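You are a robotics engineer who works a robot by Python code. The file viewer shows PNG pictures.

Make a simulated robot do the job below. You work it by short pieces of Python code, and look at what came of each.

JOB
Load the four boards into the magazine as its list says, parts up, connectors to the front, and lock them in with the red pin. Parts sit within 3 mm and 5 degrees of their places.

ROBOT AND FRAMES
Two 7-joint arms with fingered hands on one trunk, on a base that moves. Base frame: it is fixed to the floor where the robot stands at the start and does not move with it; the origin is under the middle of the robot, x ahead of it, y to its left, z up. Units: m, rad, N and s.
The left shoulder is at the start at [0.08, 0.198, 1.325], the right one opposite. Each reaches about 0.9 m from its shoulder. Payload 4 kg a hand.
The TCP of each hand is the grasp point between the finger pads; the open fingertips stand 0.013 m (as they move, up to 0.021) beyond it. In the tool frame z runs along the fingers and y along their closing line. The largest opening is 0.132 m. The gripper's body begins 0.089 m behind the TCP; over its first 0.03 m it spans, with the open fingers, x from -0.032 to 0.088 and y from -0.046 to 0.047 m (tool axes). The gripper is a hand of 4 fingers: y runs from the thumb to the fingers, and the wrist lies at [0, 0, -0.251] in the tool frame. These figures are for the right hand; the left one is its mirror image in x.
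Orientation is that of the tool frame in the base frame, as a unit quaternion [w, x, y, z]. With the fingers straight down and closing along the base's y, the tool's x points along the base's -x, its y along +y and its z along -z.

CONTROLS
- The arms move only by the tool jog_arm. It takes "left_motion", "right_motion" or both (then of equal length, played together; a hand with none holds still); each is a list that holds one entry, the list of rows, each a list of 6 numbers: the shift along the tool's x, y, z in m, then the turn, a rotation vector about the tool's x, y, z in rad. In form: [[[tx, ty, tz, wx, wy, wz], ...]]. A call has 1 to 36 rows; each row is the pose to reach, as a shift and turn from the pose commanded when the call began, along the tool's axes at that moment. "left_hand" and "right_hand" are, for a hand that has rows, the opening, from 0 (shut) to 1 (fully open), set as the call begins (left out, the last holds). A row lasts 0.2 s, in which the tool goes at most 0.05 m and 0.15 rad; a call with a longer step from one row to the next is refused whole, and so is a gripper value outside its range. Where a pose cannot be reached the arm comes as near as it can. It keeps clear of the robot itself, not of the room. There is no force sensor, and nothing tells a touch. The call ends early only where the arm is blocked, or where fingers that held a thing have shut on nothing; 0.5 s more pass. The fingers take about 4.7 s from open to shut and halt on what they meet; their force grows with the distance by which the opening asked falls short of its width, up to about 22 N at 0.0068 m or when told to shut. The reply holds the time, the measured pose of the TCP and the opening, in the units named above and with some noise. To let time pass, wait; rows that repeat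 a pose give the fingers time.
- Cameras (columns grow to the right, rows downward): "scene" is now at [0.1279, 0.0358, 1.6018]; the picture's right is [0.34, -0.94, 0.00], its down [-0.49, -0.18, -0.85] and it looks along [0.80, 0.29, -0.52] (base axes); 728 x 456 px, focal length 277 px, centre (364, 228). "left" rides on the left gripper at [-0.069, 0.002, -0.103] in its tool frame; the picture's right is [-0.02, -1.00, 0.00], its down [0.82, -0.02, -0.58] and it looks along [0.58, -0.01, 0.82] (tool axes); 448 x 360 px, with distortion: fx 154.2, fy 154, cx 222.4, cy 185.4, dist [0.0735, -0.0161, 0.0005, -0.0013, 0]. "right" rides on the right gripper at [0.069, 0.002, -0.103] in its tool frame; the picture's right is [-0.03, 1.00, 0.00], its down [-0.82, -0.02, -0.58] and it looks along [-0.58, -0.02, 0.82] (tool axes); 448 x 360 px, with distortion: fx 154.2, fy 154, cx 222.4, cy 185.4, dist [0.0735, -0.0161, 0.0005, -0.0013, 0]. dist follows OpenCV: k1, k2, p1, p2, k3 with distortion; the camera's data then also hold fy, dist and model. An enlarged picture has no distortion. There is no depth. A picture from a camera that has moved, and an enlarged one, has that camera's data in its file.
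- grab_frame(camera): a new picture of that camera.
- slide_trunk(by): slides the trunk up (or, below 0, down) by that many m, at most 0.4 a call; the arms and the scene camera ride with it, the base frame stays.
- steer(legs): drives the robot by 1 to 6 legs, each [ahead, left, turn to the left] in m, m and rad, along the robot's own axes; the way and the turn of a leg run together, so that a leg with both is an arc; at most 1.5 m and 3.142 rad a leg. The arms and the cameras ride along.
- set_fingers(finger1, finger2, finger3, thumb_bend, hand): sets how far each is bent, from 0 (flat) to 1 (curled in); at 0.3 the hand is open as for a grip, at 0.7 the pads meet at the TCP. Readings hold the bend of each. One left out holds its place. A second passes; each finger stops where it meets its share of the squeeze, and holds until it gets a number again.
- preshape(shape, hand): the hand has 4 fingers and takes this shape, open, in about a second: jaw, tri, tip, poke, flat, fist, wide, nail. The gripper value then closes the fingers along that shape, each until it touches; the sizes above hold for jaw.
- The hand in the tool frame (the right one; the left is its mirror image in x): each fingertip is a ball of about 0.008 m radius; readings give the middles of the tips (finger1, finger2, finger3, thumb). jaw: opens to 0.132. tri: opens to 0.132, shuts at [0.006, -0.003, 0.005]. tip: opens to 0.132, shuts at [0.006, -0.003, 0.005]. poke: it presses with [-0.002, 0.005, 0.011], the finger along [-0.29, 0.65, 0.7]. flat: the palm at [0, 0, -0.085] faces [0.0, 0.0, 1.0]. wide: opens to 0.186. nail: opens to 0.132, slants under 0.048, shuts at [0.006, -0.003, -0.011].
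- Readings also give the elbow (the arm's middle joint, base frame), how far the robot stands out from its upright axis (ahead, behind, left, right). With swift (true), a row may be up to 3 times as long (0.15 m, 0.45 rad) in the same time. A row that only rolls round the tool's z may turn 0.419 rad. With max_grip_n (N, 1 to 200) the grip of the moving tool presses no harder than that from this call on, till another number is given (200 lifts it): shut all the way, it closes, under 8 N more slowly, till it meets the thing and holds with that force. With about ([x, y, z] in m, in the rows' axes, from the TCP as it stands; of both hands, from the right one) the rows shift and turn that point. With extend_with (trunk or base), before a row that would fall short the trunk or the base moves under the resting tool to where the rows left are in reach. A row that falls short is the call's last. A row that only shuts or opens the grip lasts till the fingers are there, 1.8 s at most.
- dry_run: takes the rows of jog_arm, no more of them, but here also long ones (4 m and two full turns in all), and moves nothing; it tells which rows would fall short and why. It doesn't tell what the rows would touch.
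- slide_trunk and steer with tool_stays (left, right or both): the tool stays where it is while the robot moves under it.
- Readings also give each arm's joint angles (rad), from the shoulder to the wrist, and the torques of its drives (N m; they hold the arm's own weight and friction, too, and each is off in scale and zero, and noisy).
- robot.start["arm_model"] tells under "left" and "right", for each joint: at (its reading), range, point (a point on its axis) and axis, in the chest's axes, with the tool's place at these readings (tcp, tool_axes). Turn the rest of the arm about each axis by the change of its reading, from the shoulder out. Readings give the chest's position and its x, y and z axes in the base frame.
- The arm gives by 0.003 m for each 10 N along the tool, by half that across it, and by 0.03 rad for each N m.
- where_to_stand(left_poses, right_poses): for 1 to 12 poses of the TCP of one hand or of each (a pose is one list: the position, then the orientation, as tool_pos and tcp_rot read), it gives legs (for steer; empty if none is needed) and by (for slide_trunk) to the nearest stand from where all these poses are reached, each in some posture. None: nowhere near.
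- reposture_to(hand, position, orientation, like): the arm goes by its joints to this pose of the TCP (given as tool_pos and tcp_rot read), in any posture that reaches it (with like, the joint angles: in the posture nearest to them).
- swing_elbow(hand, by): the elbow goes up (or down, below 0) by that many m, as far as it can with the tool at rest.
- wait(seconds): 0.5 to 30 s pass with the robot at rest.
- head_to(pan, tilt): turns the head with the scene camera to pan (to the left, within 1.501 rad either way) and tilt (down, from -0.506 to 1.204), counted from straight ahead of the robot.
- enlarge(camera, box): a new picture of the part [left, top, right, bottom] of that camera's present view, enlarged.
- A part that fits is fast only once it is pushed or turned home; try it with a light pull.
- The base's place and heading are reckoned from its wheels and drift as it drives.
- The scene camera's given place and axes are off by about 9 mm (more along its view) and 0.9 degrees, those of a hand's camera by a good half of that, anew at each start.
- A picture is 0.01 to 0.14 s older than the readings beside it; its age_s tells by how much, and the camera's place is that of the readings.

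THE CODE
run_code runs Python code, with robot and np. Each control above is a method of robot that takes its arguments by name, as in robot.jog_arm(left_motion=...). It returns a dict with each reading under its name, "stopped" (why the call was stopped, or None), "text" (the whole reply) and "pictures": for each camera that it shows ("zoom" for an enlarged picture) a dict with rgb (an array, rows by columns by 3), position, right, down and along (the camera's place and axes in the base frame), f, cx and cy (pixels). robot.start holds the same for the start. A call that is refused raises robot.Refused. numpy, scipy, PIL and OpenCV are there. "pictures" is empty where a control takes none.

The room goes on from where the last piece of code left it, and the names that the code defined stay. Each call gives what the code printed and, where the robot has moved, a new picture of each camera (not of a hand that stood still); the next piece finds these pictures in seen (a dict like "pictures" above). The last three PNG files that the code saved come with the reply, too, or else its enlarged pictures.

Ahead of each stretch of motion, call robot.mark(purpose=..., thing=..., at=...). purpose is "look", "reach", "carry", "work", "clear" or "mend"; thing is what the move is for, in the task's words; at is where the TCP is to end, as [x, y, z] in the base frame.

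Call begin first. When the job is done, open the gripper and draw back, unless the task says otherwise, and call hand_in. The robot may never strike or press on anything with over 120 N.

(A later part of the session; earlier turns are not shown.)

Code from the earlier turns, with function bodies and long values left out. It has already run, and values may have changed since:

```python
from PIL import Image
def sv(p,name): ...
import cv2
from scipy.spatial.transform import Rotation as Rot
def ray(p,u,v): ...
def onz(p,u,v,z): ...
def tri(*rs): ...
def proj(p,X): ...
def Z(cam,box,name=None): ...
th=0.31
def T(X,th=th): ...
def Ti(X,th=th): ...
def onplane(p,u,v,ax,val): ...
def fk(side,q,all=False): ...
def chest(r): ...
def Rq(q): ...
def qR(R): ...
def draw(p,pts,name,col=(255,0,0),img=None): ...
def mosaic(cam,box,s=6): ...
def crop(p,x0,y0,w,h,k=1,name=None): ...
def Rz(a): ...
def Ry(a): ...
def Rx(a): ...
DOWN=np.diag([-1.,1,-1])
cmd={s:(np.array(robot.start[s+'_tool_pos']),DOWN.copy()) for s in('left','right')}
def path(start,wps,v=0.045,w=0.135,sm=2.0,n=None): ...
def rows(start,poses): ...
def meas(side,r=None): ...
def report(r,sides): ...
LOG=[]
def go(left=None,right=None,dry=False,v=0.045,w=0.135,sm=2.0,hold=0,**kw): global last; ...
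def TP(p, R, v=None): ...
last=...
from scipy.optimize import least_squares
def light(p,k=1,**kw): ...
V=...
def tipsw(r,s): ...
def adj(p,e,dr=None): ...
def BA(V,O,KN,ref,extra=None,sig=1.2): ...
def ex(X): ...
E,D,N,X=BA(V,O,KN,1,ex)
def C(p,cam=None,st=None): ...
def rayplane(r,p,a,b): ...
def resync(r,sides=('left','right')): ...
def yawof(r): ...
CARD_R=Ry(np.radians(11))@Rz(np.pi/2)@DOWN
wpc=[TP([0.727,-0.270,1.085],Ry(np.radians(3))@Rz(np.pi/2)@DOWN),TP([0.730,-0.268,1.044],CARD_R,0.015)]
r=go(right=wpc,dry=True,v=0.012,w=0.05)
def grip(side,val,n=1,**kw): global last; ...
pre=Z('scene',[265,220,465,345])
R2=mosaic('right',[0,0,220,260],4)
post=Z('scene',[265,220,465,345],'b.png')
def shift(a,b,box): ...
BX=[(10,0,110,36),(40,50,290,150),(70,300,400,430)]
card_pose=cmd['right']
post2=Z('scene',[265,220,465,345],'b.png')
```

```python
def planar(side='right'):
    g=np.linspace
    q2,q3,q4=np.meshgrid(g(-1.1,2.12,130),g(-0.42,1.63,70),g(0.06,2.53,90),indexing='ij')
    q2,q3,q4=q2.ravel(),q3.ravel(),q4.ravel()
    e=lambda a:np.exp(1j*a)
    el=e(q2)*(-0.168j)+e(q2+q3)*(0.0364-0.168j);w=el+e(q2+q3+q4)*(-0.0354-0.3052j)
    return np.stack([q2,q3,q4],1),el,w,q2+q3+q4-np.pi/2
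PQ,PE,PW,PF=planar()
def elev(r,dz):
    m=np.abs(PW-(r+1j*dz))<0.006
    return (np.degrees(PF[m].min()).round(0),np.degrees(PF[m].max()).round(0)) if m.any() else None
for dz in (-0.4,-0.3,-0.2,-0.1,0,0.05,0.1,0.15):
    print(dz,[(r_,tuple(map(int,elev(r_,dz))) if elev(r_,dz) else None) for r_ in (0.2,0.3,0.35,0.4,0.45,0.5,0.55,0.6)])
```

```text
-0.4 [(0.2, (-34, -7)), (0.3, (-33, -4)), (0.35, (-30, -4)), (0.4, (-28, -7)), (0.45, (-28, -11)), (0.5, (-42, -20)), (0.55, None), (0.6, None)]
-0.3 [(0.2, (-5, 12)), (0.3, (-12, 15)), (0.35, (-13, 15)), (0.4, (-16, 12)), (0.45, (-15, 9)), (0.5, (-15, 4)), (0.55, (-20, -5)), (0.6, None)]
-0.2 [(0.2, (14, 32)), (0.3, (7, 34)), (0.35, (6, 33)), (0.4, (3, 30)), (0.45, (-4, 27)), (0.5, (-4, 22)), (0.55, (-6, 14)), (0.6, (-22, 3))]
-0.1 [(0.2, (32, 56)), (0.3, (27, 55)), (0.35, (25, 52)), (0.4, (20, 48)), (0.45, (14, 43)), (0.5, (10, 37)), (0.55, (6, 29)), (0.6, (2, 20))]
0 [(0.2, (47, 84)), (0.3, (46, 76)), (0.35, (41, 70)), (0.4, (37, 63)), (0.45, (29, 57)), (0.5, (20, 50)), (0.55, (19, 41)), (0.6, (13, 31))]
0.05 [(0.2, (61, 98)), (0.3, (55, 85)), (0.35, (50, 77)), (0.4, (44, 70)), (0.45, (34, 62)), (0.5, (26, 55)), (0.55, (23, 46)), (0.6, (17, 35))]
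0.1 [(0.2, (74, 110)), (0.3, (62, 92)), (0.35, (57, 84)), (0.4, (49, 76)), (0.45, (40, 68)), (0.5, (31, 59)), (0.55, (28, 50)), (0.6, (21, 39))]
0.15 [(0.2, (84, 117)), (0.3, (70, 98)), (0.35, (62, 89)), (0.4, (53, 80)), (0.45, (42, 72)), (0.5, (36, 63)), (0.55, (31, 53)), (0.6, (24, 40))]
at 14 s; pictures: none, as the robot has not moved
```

```python
def CR(a,yaw=0): return Rz(yaw)@Ry(np.radians(a))@Rz(np.pi/2)@DOWN
def trunk(by,**kw):
    global last
    z0=last['chest position'][2];r=robot.slide_trunk(by=float(by),**kw);last=r
    for s in cmd:
        if kw.get('tool_stays') not in (s,'both'): cmd[s]=(cmd[s][0]+[0,0,by],cmd[s][1])
    report(r,cmd);return r
wp=[TP([0.66,-0.275,1.088],CR(-12))]
r=go(right=wp,dry=True,v=0.02,w=0.08)
if 'every row is in reach' in r['text']:
    go(right=wp,v=0.02,w=0.08,sm=3)
    trunk(0.095)
    Z('right',[160,110,290,215],'a.png')
```

```text
8 every row is in reach
right fingertips at the last pose, as now bent (base frame): [[0.712, -0.081, 1.083], [0.701, -0.047, 1.083], [0.713, -0.043, 1.085], [0.724, -0.077, 1.086]]
t 15.9 stopped None chest [0.2586, -0.2036, 1.3283] base [0.2566, -0.2097, 0.314]
["right joints allow a turn about the tool's z of: [3.84, -2.094]"]
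right T [ 0.6577 -0.2769  1.0891] err mm [-2.3 -1.9  1.1] rot [0.003 0.008 0.003] gap 0.0015 [0.71, 0.71, 0.71, 0.69] 
  q [-0.508, -0.248, 1.681, 0.798, 1.784, 2.812, -0.796] tau [0.33, 9.47, 14.67, 6.42, -0.16, -0.19, 0.06] elbow [ 0.3786 -0.4071  1.1786]
t 17.6 stopped None chest [0.2578, -0.2054, 1.4213] base [0.2566, -0.2097, 0.314]
left T [0.5942 0.0577 1.0813] err mm [ 0.4 -0.5  0. ] rot [ 0.     0.002 -0.   ] gap 0.1318 [0.3, 0.3, 0.3, 0.3] 
  q [0.377, -0.602, 1.648, 0.988, 1.201, -2.759, 2.395] tau [-0.76, 7.23, 11.75, 4.68, 0.15, -0.17, 0.06] elbow [ 0.3248 -0.0508  1.2294]
right T [ 0.6586 -0.2766  1.1835] err mm [-1.4 -1.6  0.5] rot [0.002 0.005 0.001] gap 0.0017 [0.71, 0.71, 0.71, 0.69] 
  q [-0.51, -0.244, 1.679, 0.801, 1.766, 2.827, -0.81] tau [0.45, 10.04, 15.08, 6.38, -0.22, -0.2, -0.06] elbow [ 0.3753 -0.4075  1.2693]
at 18 s; pictures: scene, right, left, a.png
```

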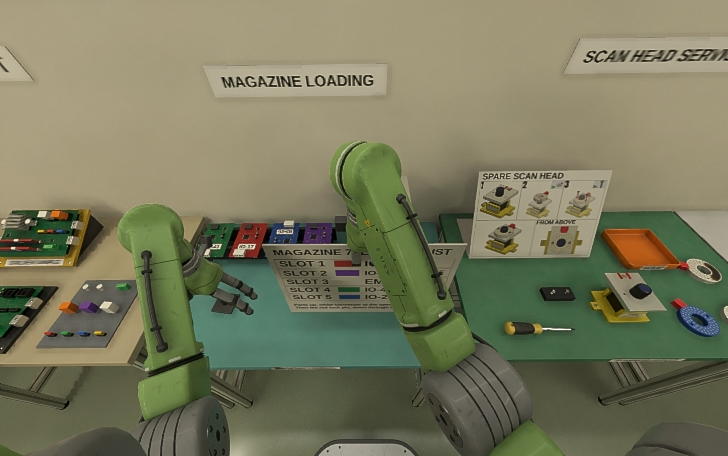

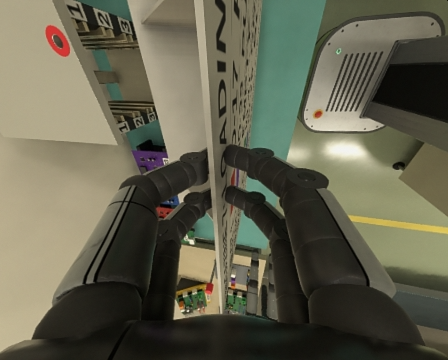

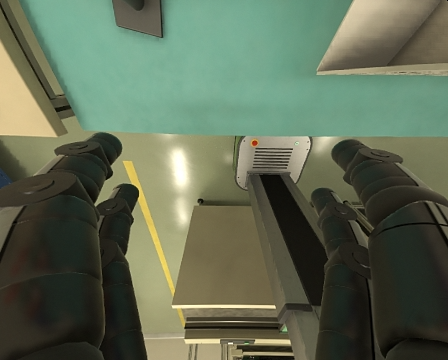

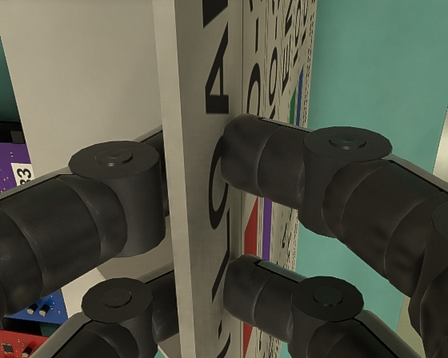

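```python
Xb,e=tri(ray(C(seen['scene'],'scene'),289,311),ray(C(seen['left'],'left'),317,72));print(T(Xb),e)
r3=last;R3=mosaic('right',[0,0,170,170],4);L3=mosaic('left',[0,0,230,150],3);M3=mosaic('scene',[190,205,350,330])
wp=[TP([0.65,-0.55,1.183],CR(-14)),TP([0.59,-0.78,1.183],CR(-10)),TP([0.46,-0.93,1.183],CR(-6)),TP([0.31,-0.98,1.183],CR(-5))]
r=go(right=wp,dry=True,v=0.04,w=0.08,sm=5)
if 'every row is in reach' in r['text'] and Xb[2]>0.9:
    robot.mark(purpose='carry',thing='list card, out of the way of the magazine',at=[float(x) for x in wp[-1][0]])
    go(right=wp,v=0.04,w=0.08,sm=5)
    Z('right',[160,110,290,215],'a.png')
```

```text
[ 0.6525 -0.0579  0.9184] [0.001626215474643068, 0.0016262154746433865]
27 right hand would fall short: row 3, 4, 5, 6, 7, 8, 9, 10, 11, 12, 13, 14, 15, 16, 17, 18, 19, 20, 21, 22, 23, 24, 25, 26, 27 (row 3: joint 3, 6 at its end (1 is at the shoulder); short by 0.021 m and 0.0 rad; another posture of the arm reaches the last pose; with extend_with the robot looks for a place from which the rows are in reach)
right fingertips at the last pose, as now bent (base frame): [[0.593, -0.86, 1.18], [0.582, -0.825, 1.18], [0.594, -0.821, 1.181], [0.605, -0.856, 1.182]]
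at 18 s; pictures: scene, 165_zoom.png, 166_zoom.png, 167_zoom.png
```

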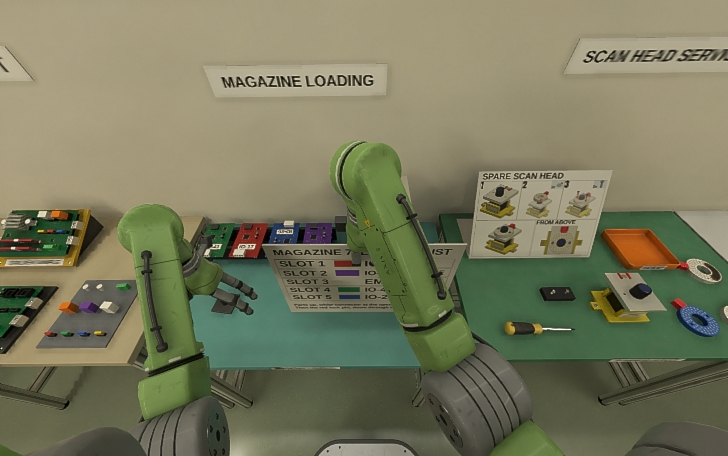

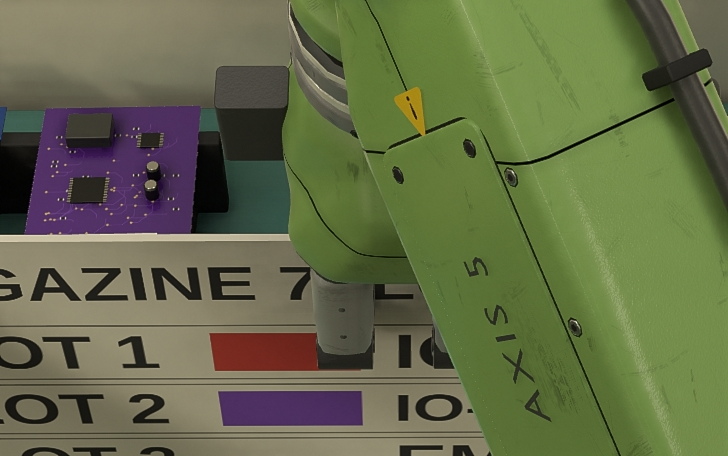

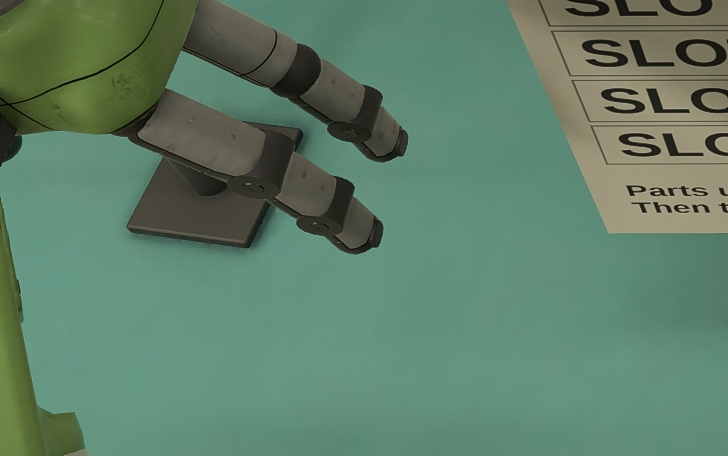

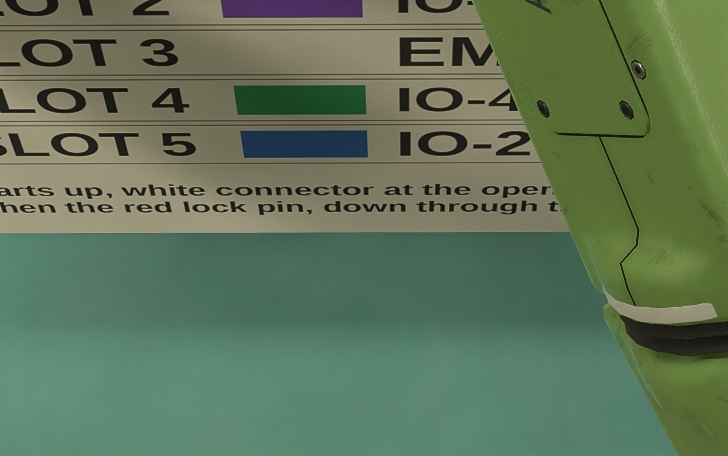

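```python
wp=[TP([0.655,-0.42,1.174],CR(-19)),TP([0.66,-0.58,1.174],CR(-20)),TP([0.62,-0.80,1.174],CR(-18)),TP([0.48,-0.96,1.174],CR(-12)),TP([0.30,-1.01,1.174],CR(-3))]
r=go(right=wp,dry=True,v=0.04,w=0.08,sm=5)
if 'every row is in reach' in r['text']:
    card_out=[cmd['right']]+wp
    robot.mark(purpose='carry',thing='list card, out of the way of the magazine',at=[float(x) for x in wp[-1][0]])
    go(right=wp,v=0.04,w=0.08,sm=5)
    cardref=Z('right',[160,110,290,215],'a.png')
```

```text
29 every row is in reach
right fingertips at the last pose, as now bent (base frame): [[0.592, -0.891, 1.172], [0.581, -0.857, 1.172], [0.594, -0.853, 1.171], [0.605, -0.887, 1.172]]
t 24.7 stopped None chest [0.2584, -0.208, 1.4197] base [0.2566, -0.2097, 0.314]
["right joints allow a turn about the tool's z of: [5.76, -0.524]"]
right T [ 0.2977 -1.0106  1.1754] err mm [-2.3 -0.6  1.4] rot [0.001 0.004 0.004] gap 0.0019 [0.71, 0.71, 0.7, 0.69] 
  q [1.534, 0.536, 1.264, 0.154, 2.178, 2.541, -2.531] tau [0.54, 15.44, 14.62, 6.2, 0.38, -0.03, 0.11] elbow [ 0.2741 -0.7141  1.3472]
at 25 s; pictures: scene, right, a.png
```

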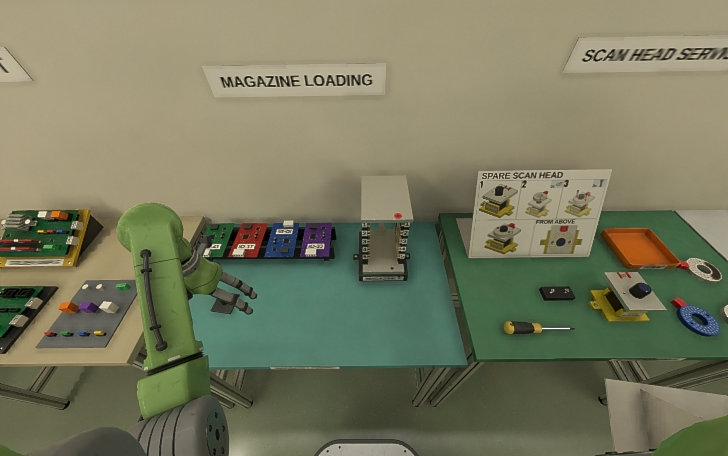

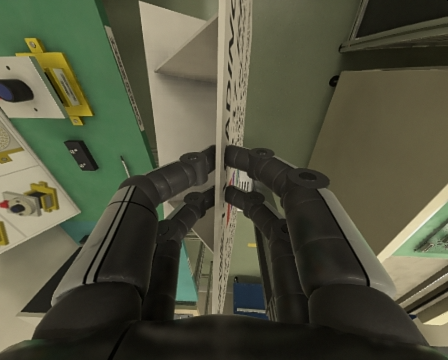

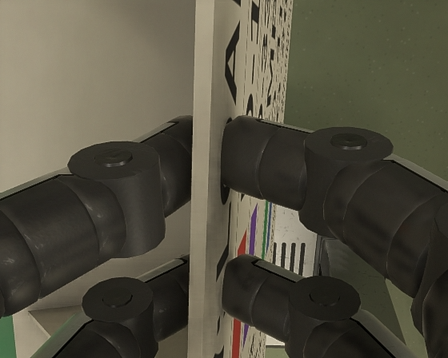

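```python
r4=last
za_=Z('right',[190,125,265,185]);zb_=Z('right',[190,170,265,230]);zc_=Z('right',[140,0,320,145]);zd_=Z('right',[150,200,300,320])
Image.fromarray(np.vstack([np.hstack([za_['rgb'],zc_['rgb']]),np.hstack([zb_['rgb'],zd_['rgb']])])).resize((1344,1074)).save('a.png')
ze_=Z('scene',[560,340,728,456],'b.png')
M4=mosaic('scene',[190,165,640,380])
crop(M4,0,0,4000,2000,0.5,'c.png');
```

```text
at 25 s; pictures: a.png, b.png, c.png
```

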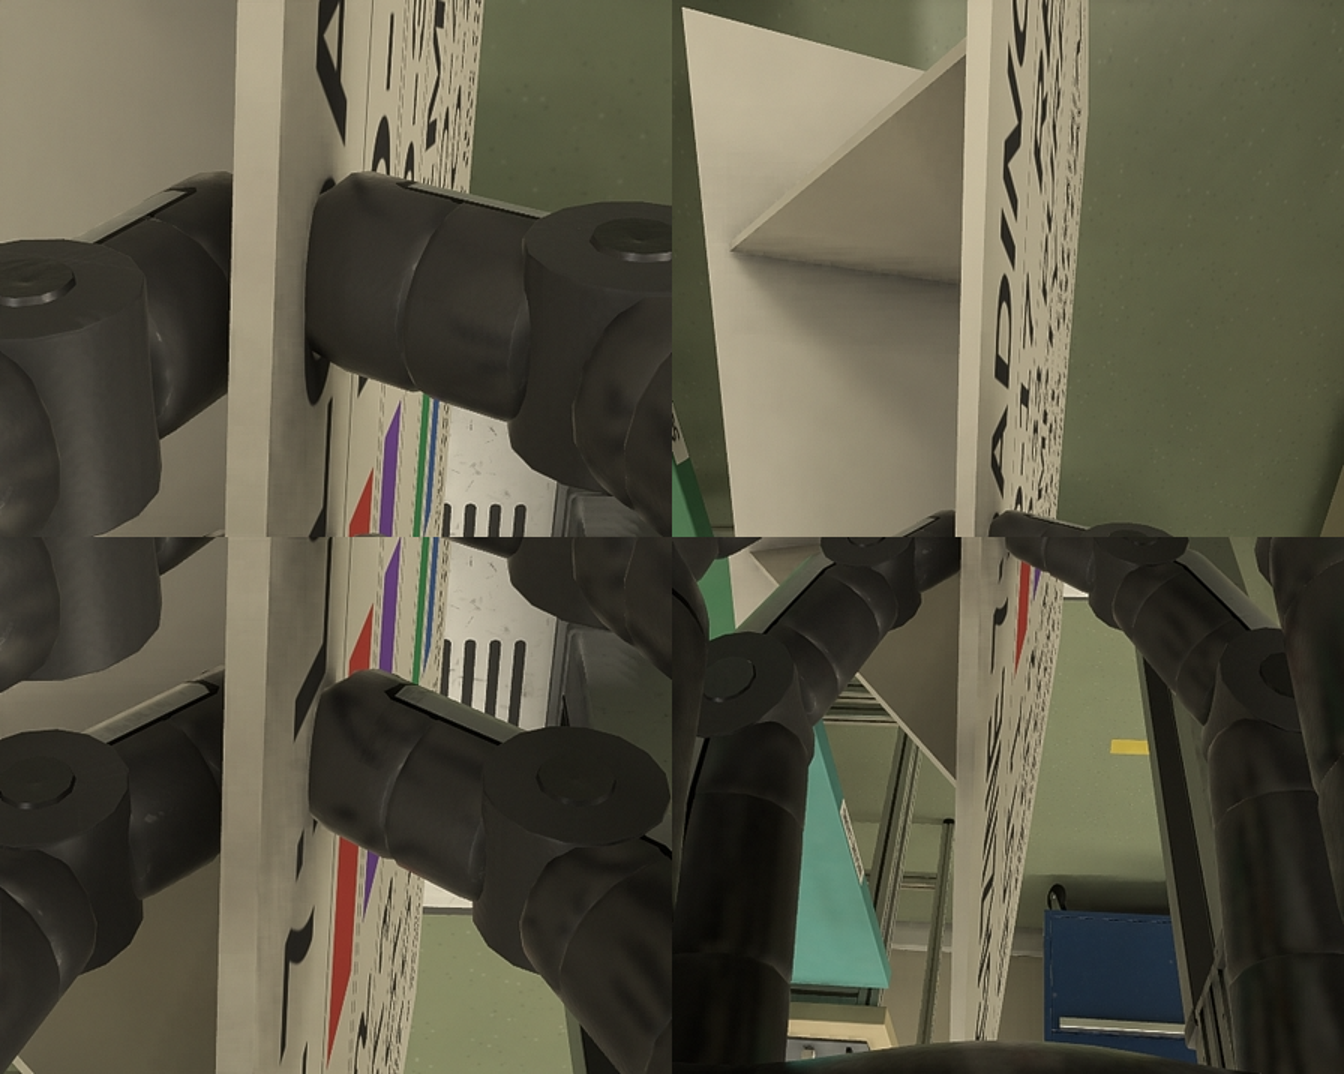

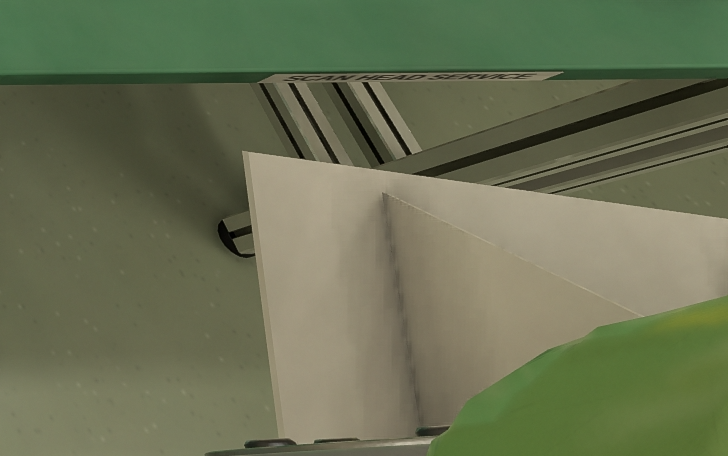

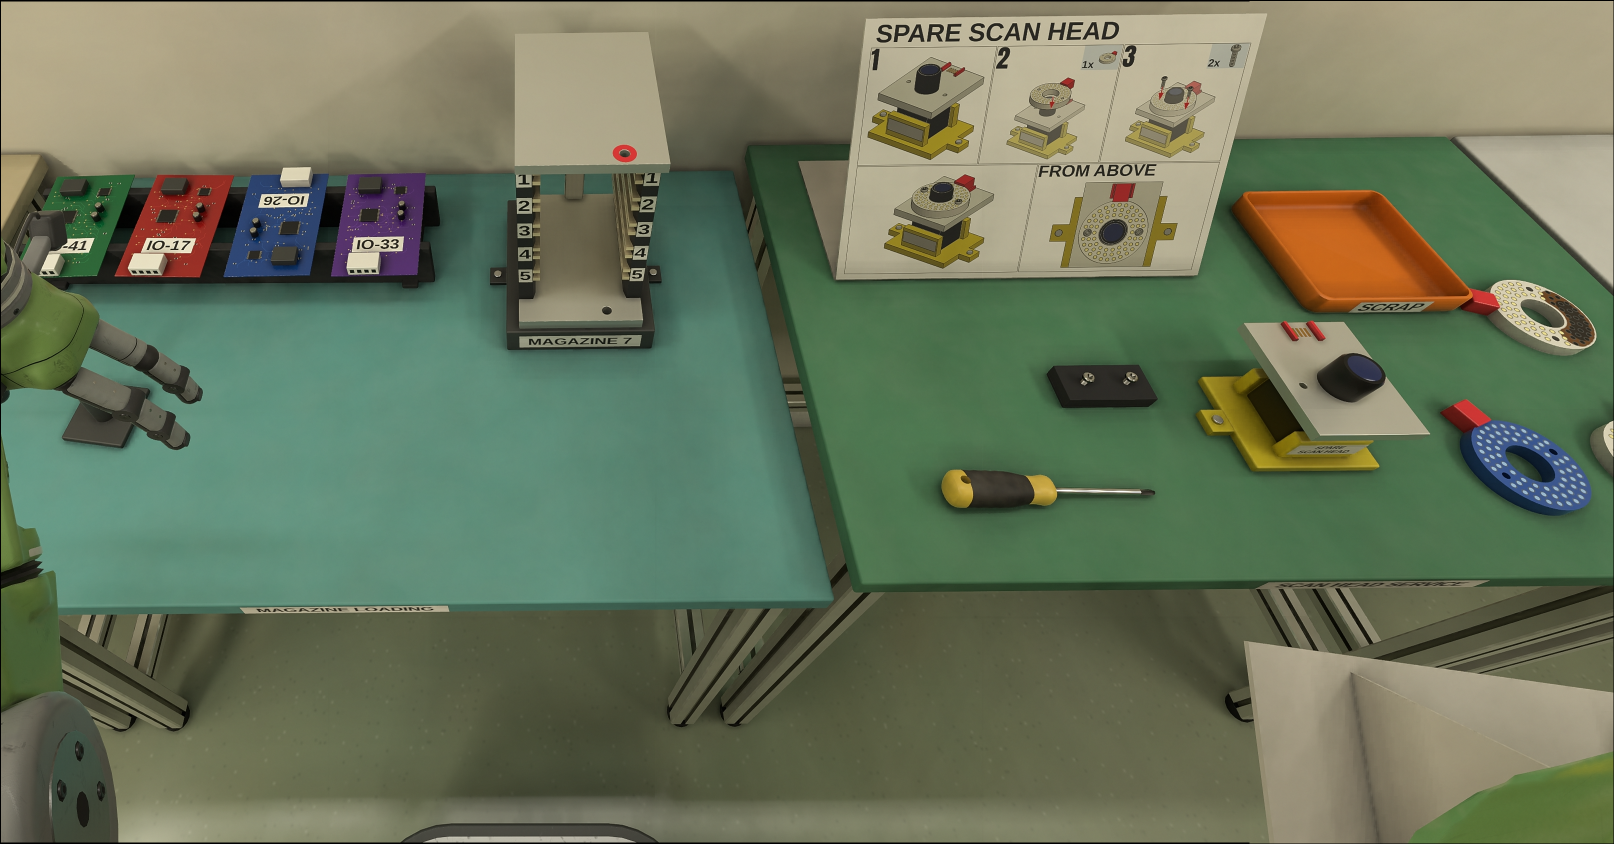

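```python
# card frame: origin top edge centre (front face), x right->left(+v), y up the slope, z = front normal
lean=np.radians(30.7)
Rc0=np.array([[0,1,0],[np.sin(lean),0,np.cos(lean)],[np.cos(lean),0,-np.sin(lean)]]).T;oc0=np.array([0.743,-0.2665,1.066])
loc=lambda X:Rc0.T@(np.array(X)-oc0)
RL,RR,FL_,FR_=loc([0.783,-0.0555,0.8046]),loc([0.783,-0.4775,0.8046]),loc([0.592,-0.0555,0.8046]),loc([0.592,-0.4775,0.8046])
def linerr(p,uv,A,B):
    o,d=ray(p,*uv);n=np.cross(A-o,B-o);return d@n/np.linalg.norm(n)
ce,cc=C(ze_,'scene'),C(zc_,'right');tp=np.array(tipsw(last,'right'));mids=[(tp[0]+tp[3])/2,(tp[1]+tp[2])/2]
def f(x):
    R=Rz(th)@Rot.from_rotvec(x[3:]).as_matrix()@Rc0;W=lambda X:Ti(x[:3])+R@X
    out=list((proj(ce,W(RL))[0]-[250,152])/ce['f'])+list((proj(cc,W(RR))[0]-[8,6])/cc['f']/2)
    out+=[linerr(ce,(728,218),W(RL),W(RR)),linerr(ce,(283,436),W(RL),W(FL_)),linerr(cc,(45,357),W(RL),W(RR)),linerr(cc,(167,47),W(RR),W(FR_))]
    out+=[linerr(cc,uv,W(np.array([-.2,0,0])),W(np.array([.2,0,0]))) for uv in((214,0),(204,357))]
    out+=[((R.T@(m-Ti(x[:3])))[2]-0.002)*3 for m in mids]
    return np.array(out)
s=least_squares(f,[0.3,-1.01,1.19,0,-0.45,0]);print(s.x,s.fun.round(3))
R=Rz(th)@Rot.from_rotvec(s.x[3:]).as_matrix()@Rc0
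print([R.T@(m-Ti(s.x[:3])) for m in mids],[T(Ti(s.x[:3])+R@X) for X in(RL,RR,FL_,FR_)])
print('at first',[loc(T(m)) for m in [(np.array(tipsw(LOG[1][1],'right'))[[0,3]].mean(0)),(np.array(tipsw(LOG[1][1],'right'))[[1,2]].mean(0))]])
cM4=light(C(M4,'scene'),.5)
for n,q in dict(tFL=(860,585),tBL=(749,146),screwL=(941,488),screwB=(985,470),screwF=(975,510),blockFL=(1061,407),blockBL=(1046,375),ncard=(837,280)).items(): print(n,T(onz(cM4,*q,0.865 if 'screw' in n else 0.855)))
print(T(onz(cM4,832,600,0.801)))
```

```text
[ 0.3002 -1.014   1.2004  0.2644 -0.4036 -0.0896] [-0.001  0.002  0.    -0.    -0.     0.002  0.002 -0.001  0.002 -0.001 -0.001 -0.   ]
[array([-0.0223, -0.0233,  0.0016]), array([ 0.0123, -0.0334,  0.0019])] [array([ 0.4483, -0.7549,  1.0412]), array([ 0.4341, -1.1608,  0.9266]), array([ 0.2733, -0.7285,  0.9694]), array([ 0.2591, -1.1343,  0.8547])]
at first [array([-0.0205, -0.0308, -0.0011]), array([ 0.0155, -0.0307, -0.0012])]
tFL [ 0.5389 -0.5766  0.855 ]
tBL [ 1.0964 -0.5754  0.855 ]
screwL [ 0.6238 -0.6738  0.865 ]
screwB [ 0.6415 -0.7224  0.865 ]
screwF [ 0.6026 -0.6989  0.865 ]
blockFL [ 0.7131 -0.8312  0.855 ]
blockBL [ 0.7503 -0.8311  0.855 ]
ncard [ 0.8752 -0.6391  0.855 ]
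[ 0.5411 -0.5663  0.801 ]
at 25 s; pictures: none, as the robot has not moved
```

```python
cM1=adj(V['M1'],E['scene']+N['M1'])
for n,a,b in [('driver tip',(1148,503),(1154,492)),('plate1',(1228,338),(1243,323)),('plate2',(1332,338),(1344,322)),('plate3',(1424,443),(1430,433)),('plate4',(1309,445),(1321,435)),('screw',(1079,394),(1088,378)),('yellow',(1367,479),(1379,466)),('bluetab',(1443,416),(1462,402))]:
    X_,e=tri(ray(cM1,*a),ray(cM4,*b));print(n,T(X_),np.round(e,4))
crop(M4,940,20,440,720,2,'a.png');crop(M4,0,300,920,320,1.8,'b.png');
```

```text
driver tip [ 0.6257 -0.8876  0.8487] [0.0004 0.0004]
plate1 [ 0.782  -1.0232  0.9082] [0.0013 0.0013]
plate2 [ 0.7686 -1.1064  0.9283] [0.0004 0.0004]
plate3 [ 0.6513 -1.1132  0.923 ] [0.0004 0.0004]
plate4 [ 0.671  -1.0544  0.8798] [0.0009 0.0009]
screw [ 0.7411 -0.8672  0.8645] [0.0003 0.0003]
yellow [ 0.6552 -1.1315  0.84  ] [0.0006 0.0006]
bluetab [ 0.7193 -1.2492  0.8534] [0.0006 0.0006]
at 25 s; pictures: a.png, b.png
```

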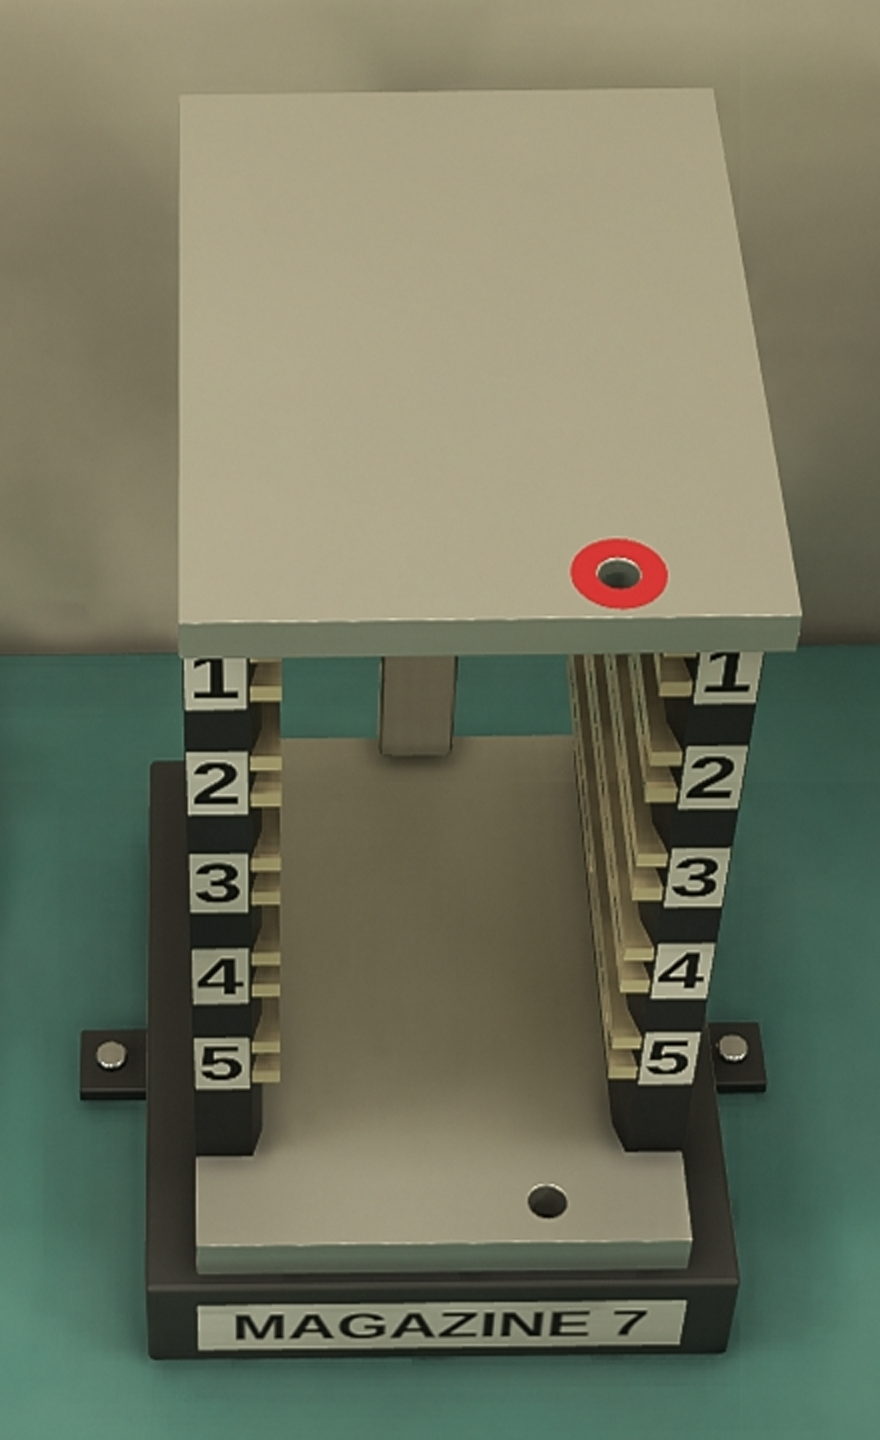

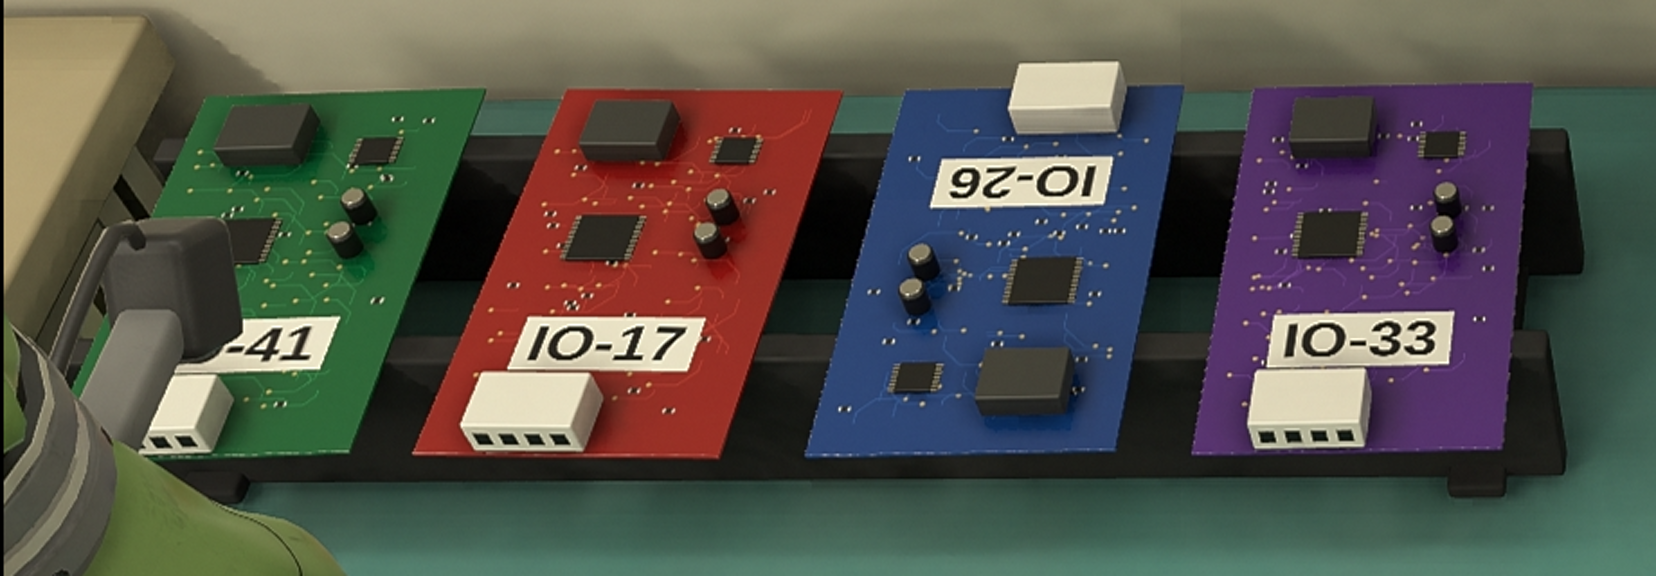

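```python
zf=Z('right',[60,100,390,365]);crop(zf,0,0,448,360,2.5,'a.png')
crop(R2,0,0,2000,2000,1,'b.png');crop(R3,0,0,2000,2000,1,'c.png');print(R2['rgb'].shape,R3['rgb'].shape)
```

```text
Traceback (most recent call last):
  File "code28", line 2, in <module>
    zf=Z('right',[60,100,390,365]);crop(zf,0,0,448,360,2.5,'a.png')
  File "code3", line 29, in Z
    p=robot.enlarge(camera=cam,box=[int(x) for x in box])['pictures']['zoom']
      ~~~~~~~~~~~~~^^^^^^^^^^^^^^^^^^^^^^^^^^^^^^^^^^^^^^
Refused: 365 is not a number from 0 to 360
at 25 s; pictures: none, as the robot has not moved
```

```python
zf=Z('right',[60,90,390,355]);zf2=crop(zf,0,0,448,360,2.5,'a.png')
crop(R2,0,0,2000,2000,1,'b.png');crop(R3,0,0,2000,2000,1,'c.png');print(R2['rgb'].shape,R3['rgb'].shape)
```

```text
(1309, 1238, 3) (996, 836, 3)
at 25 s; pictures: a.png, b.png, c.png
```

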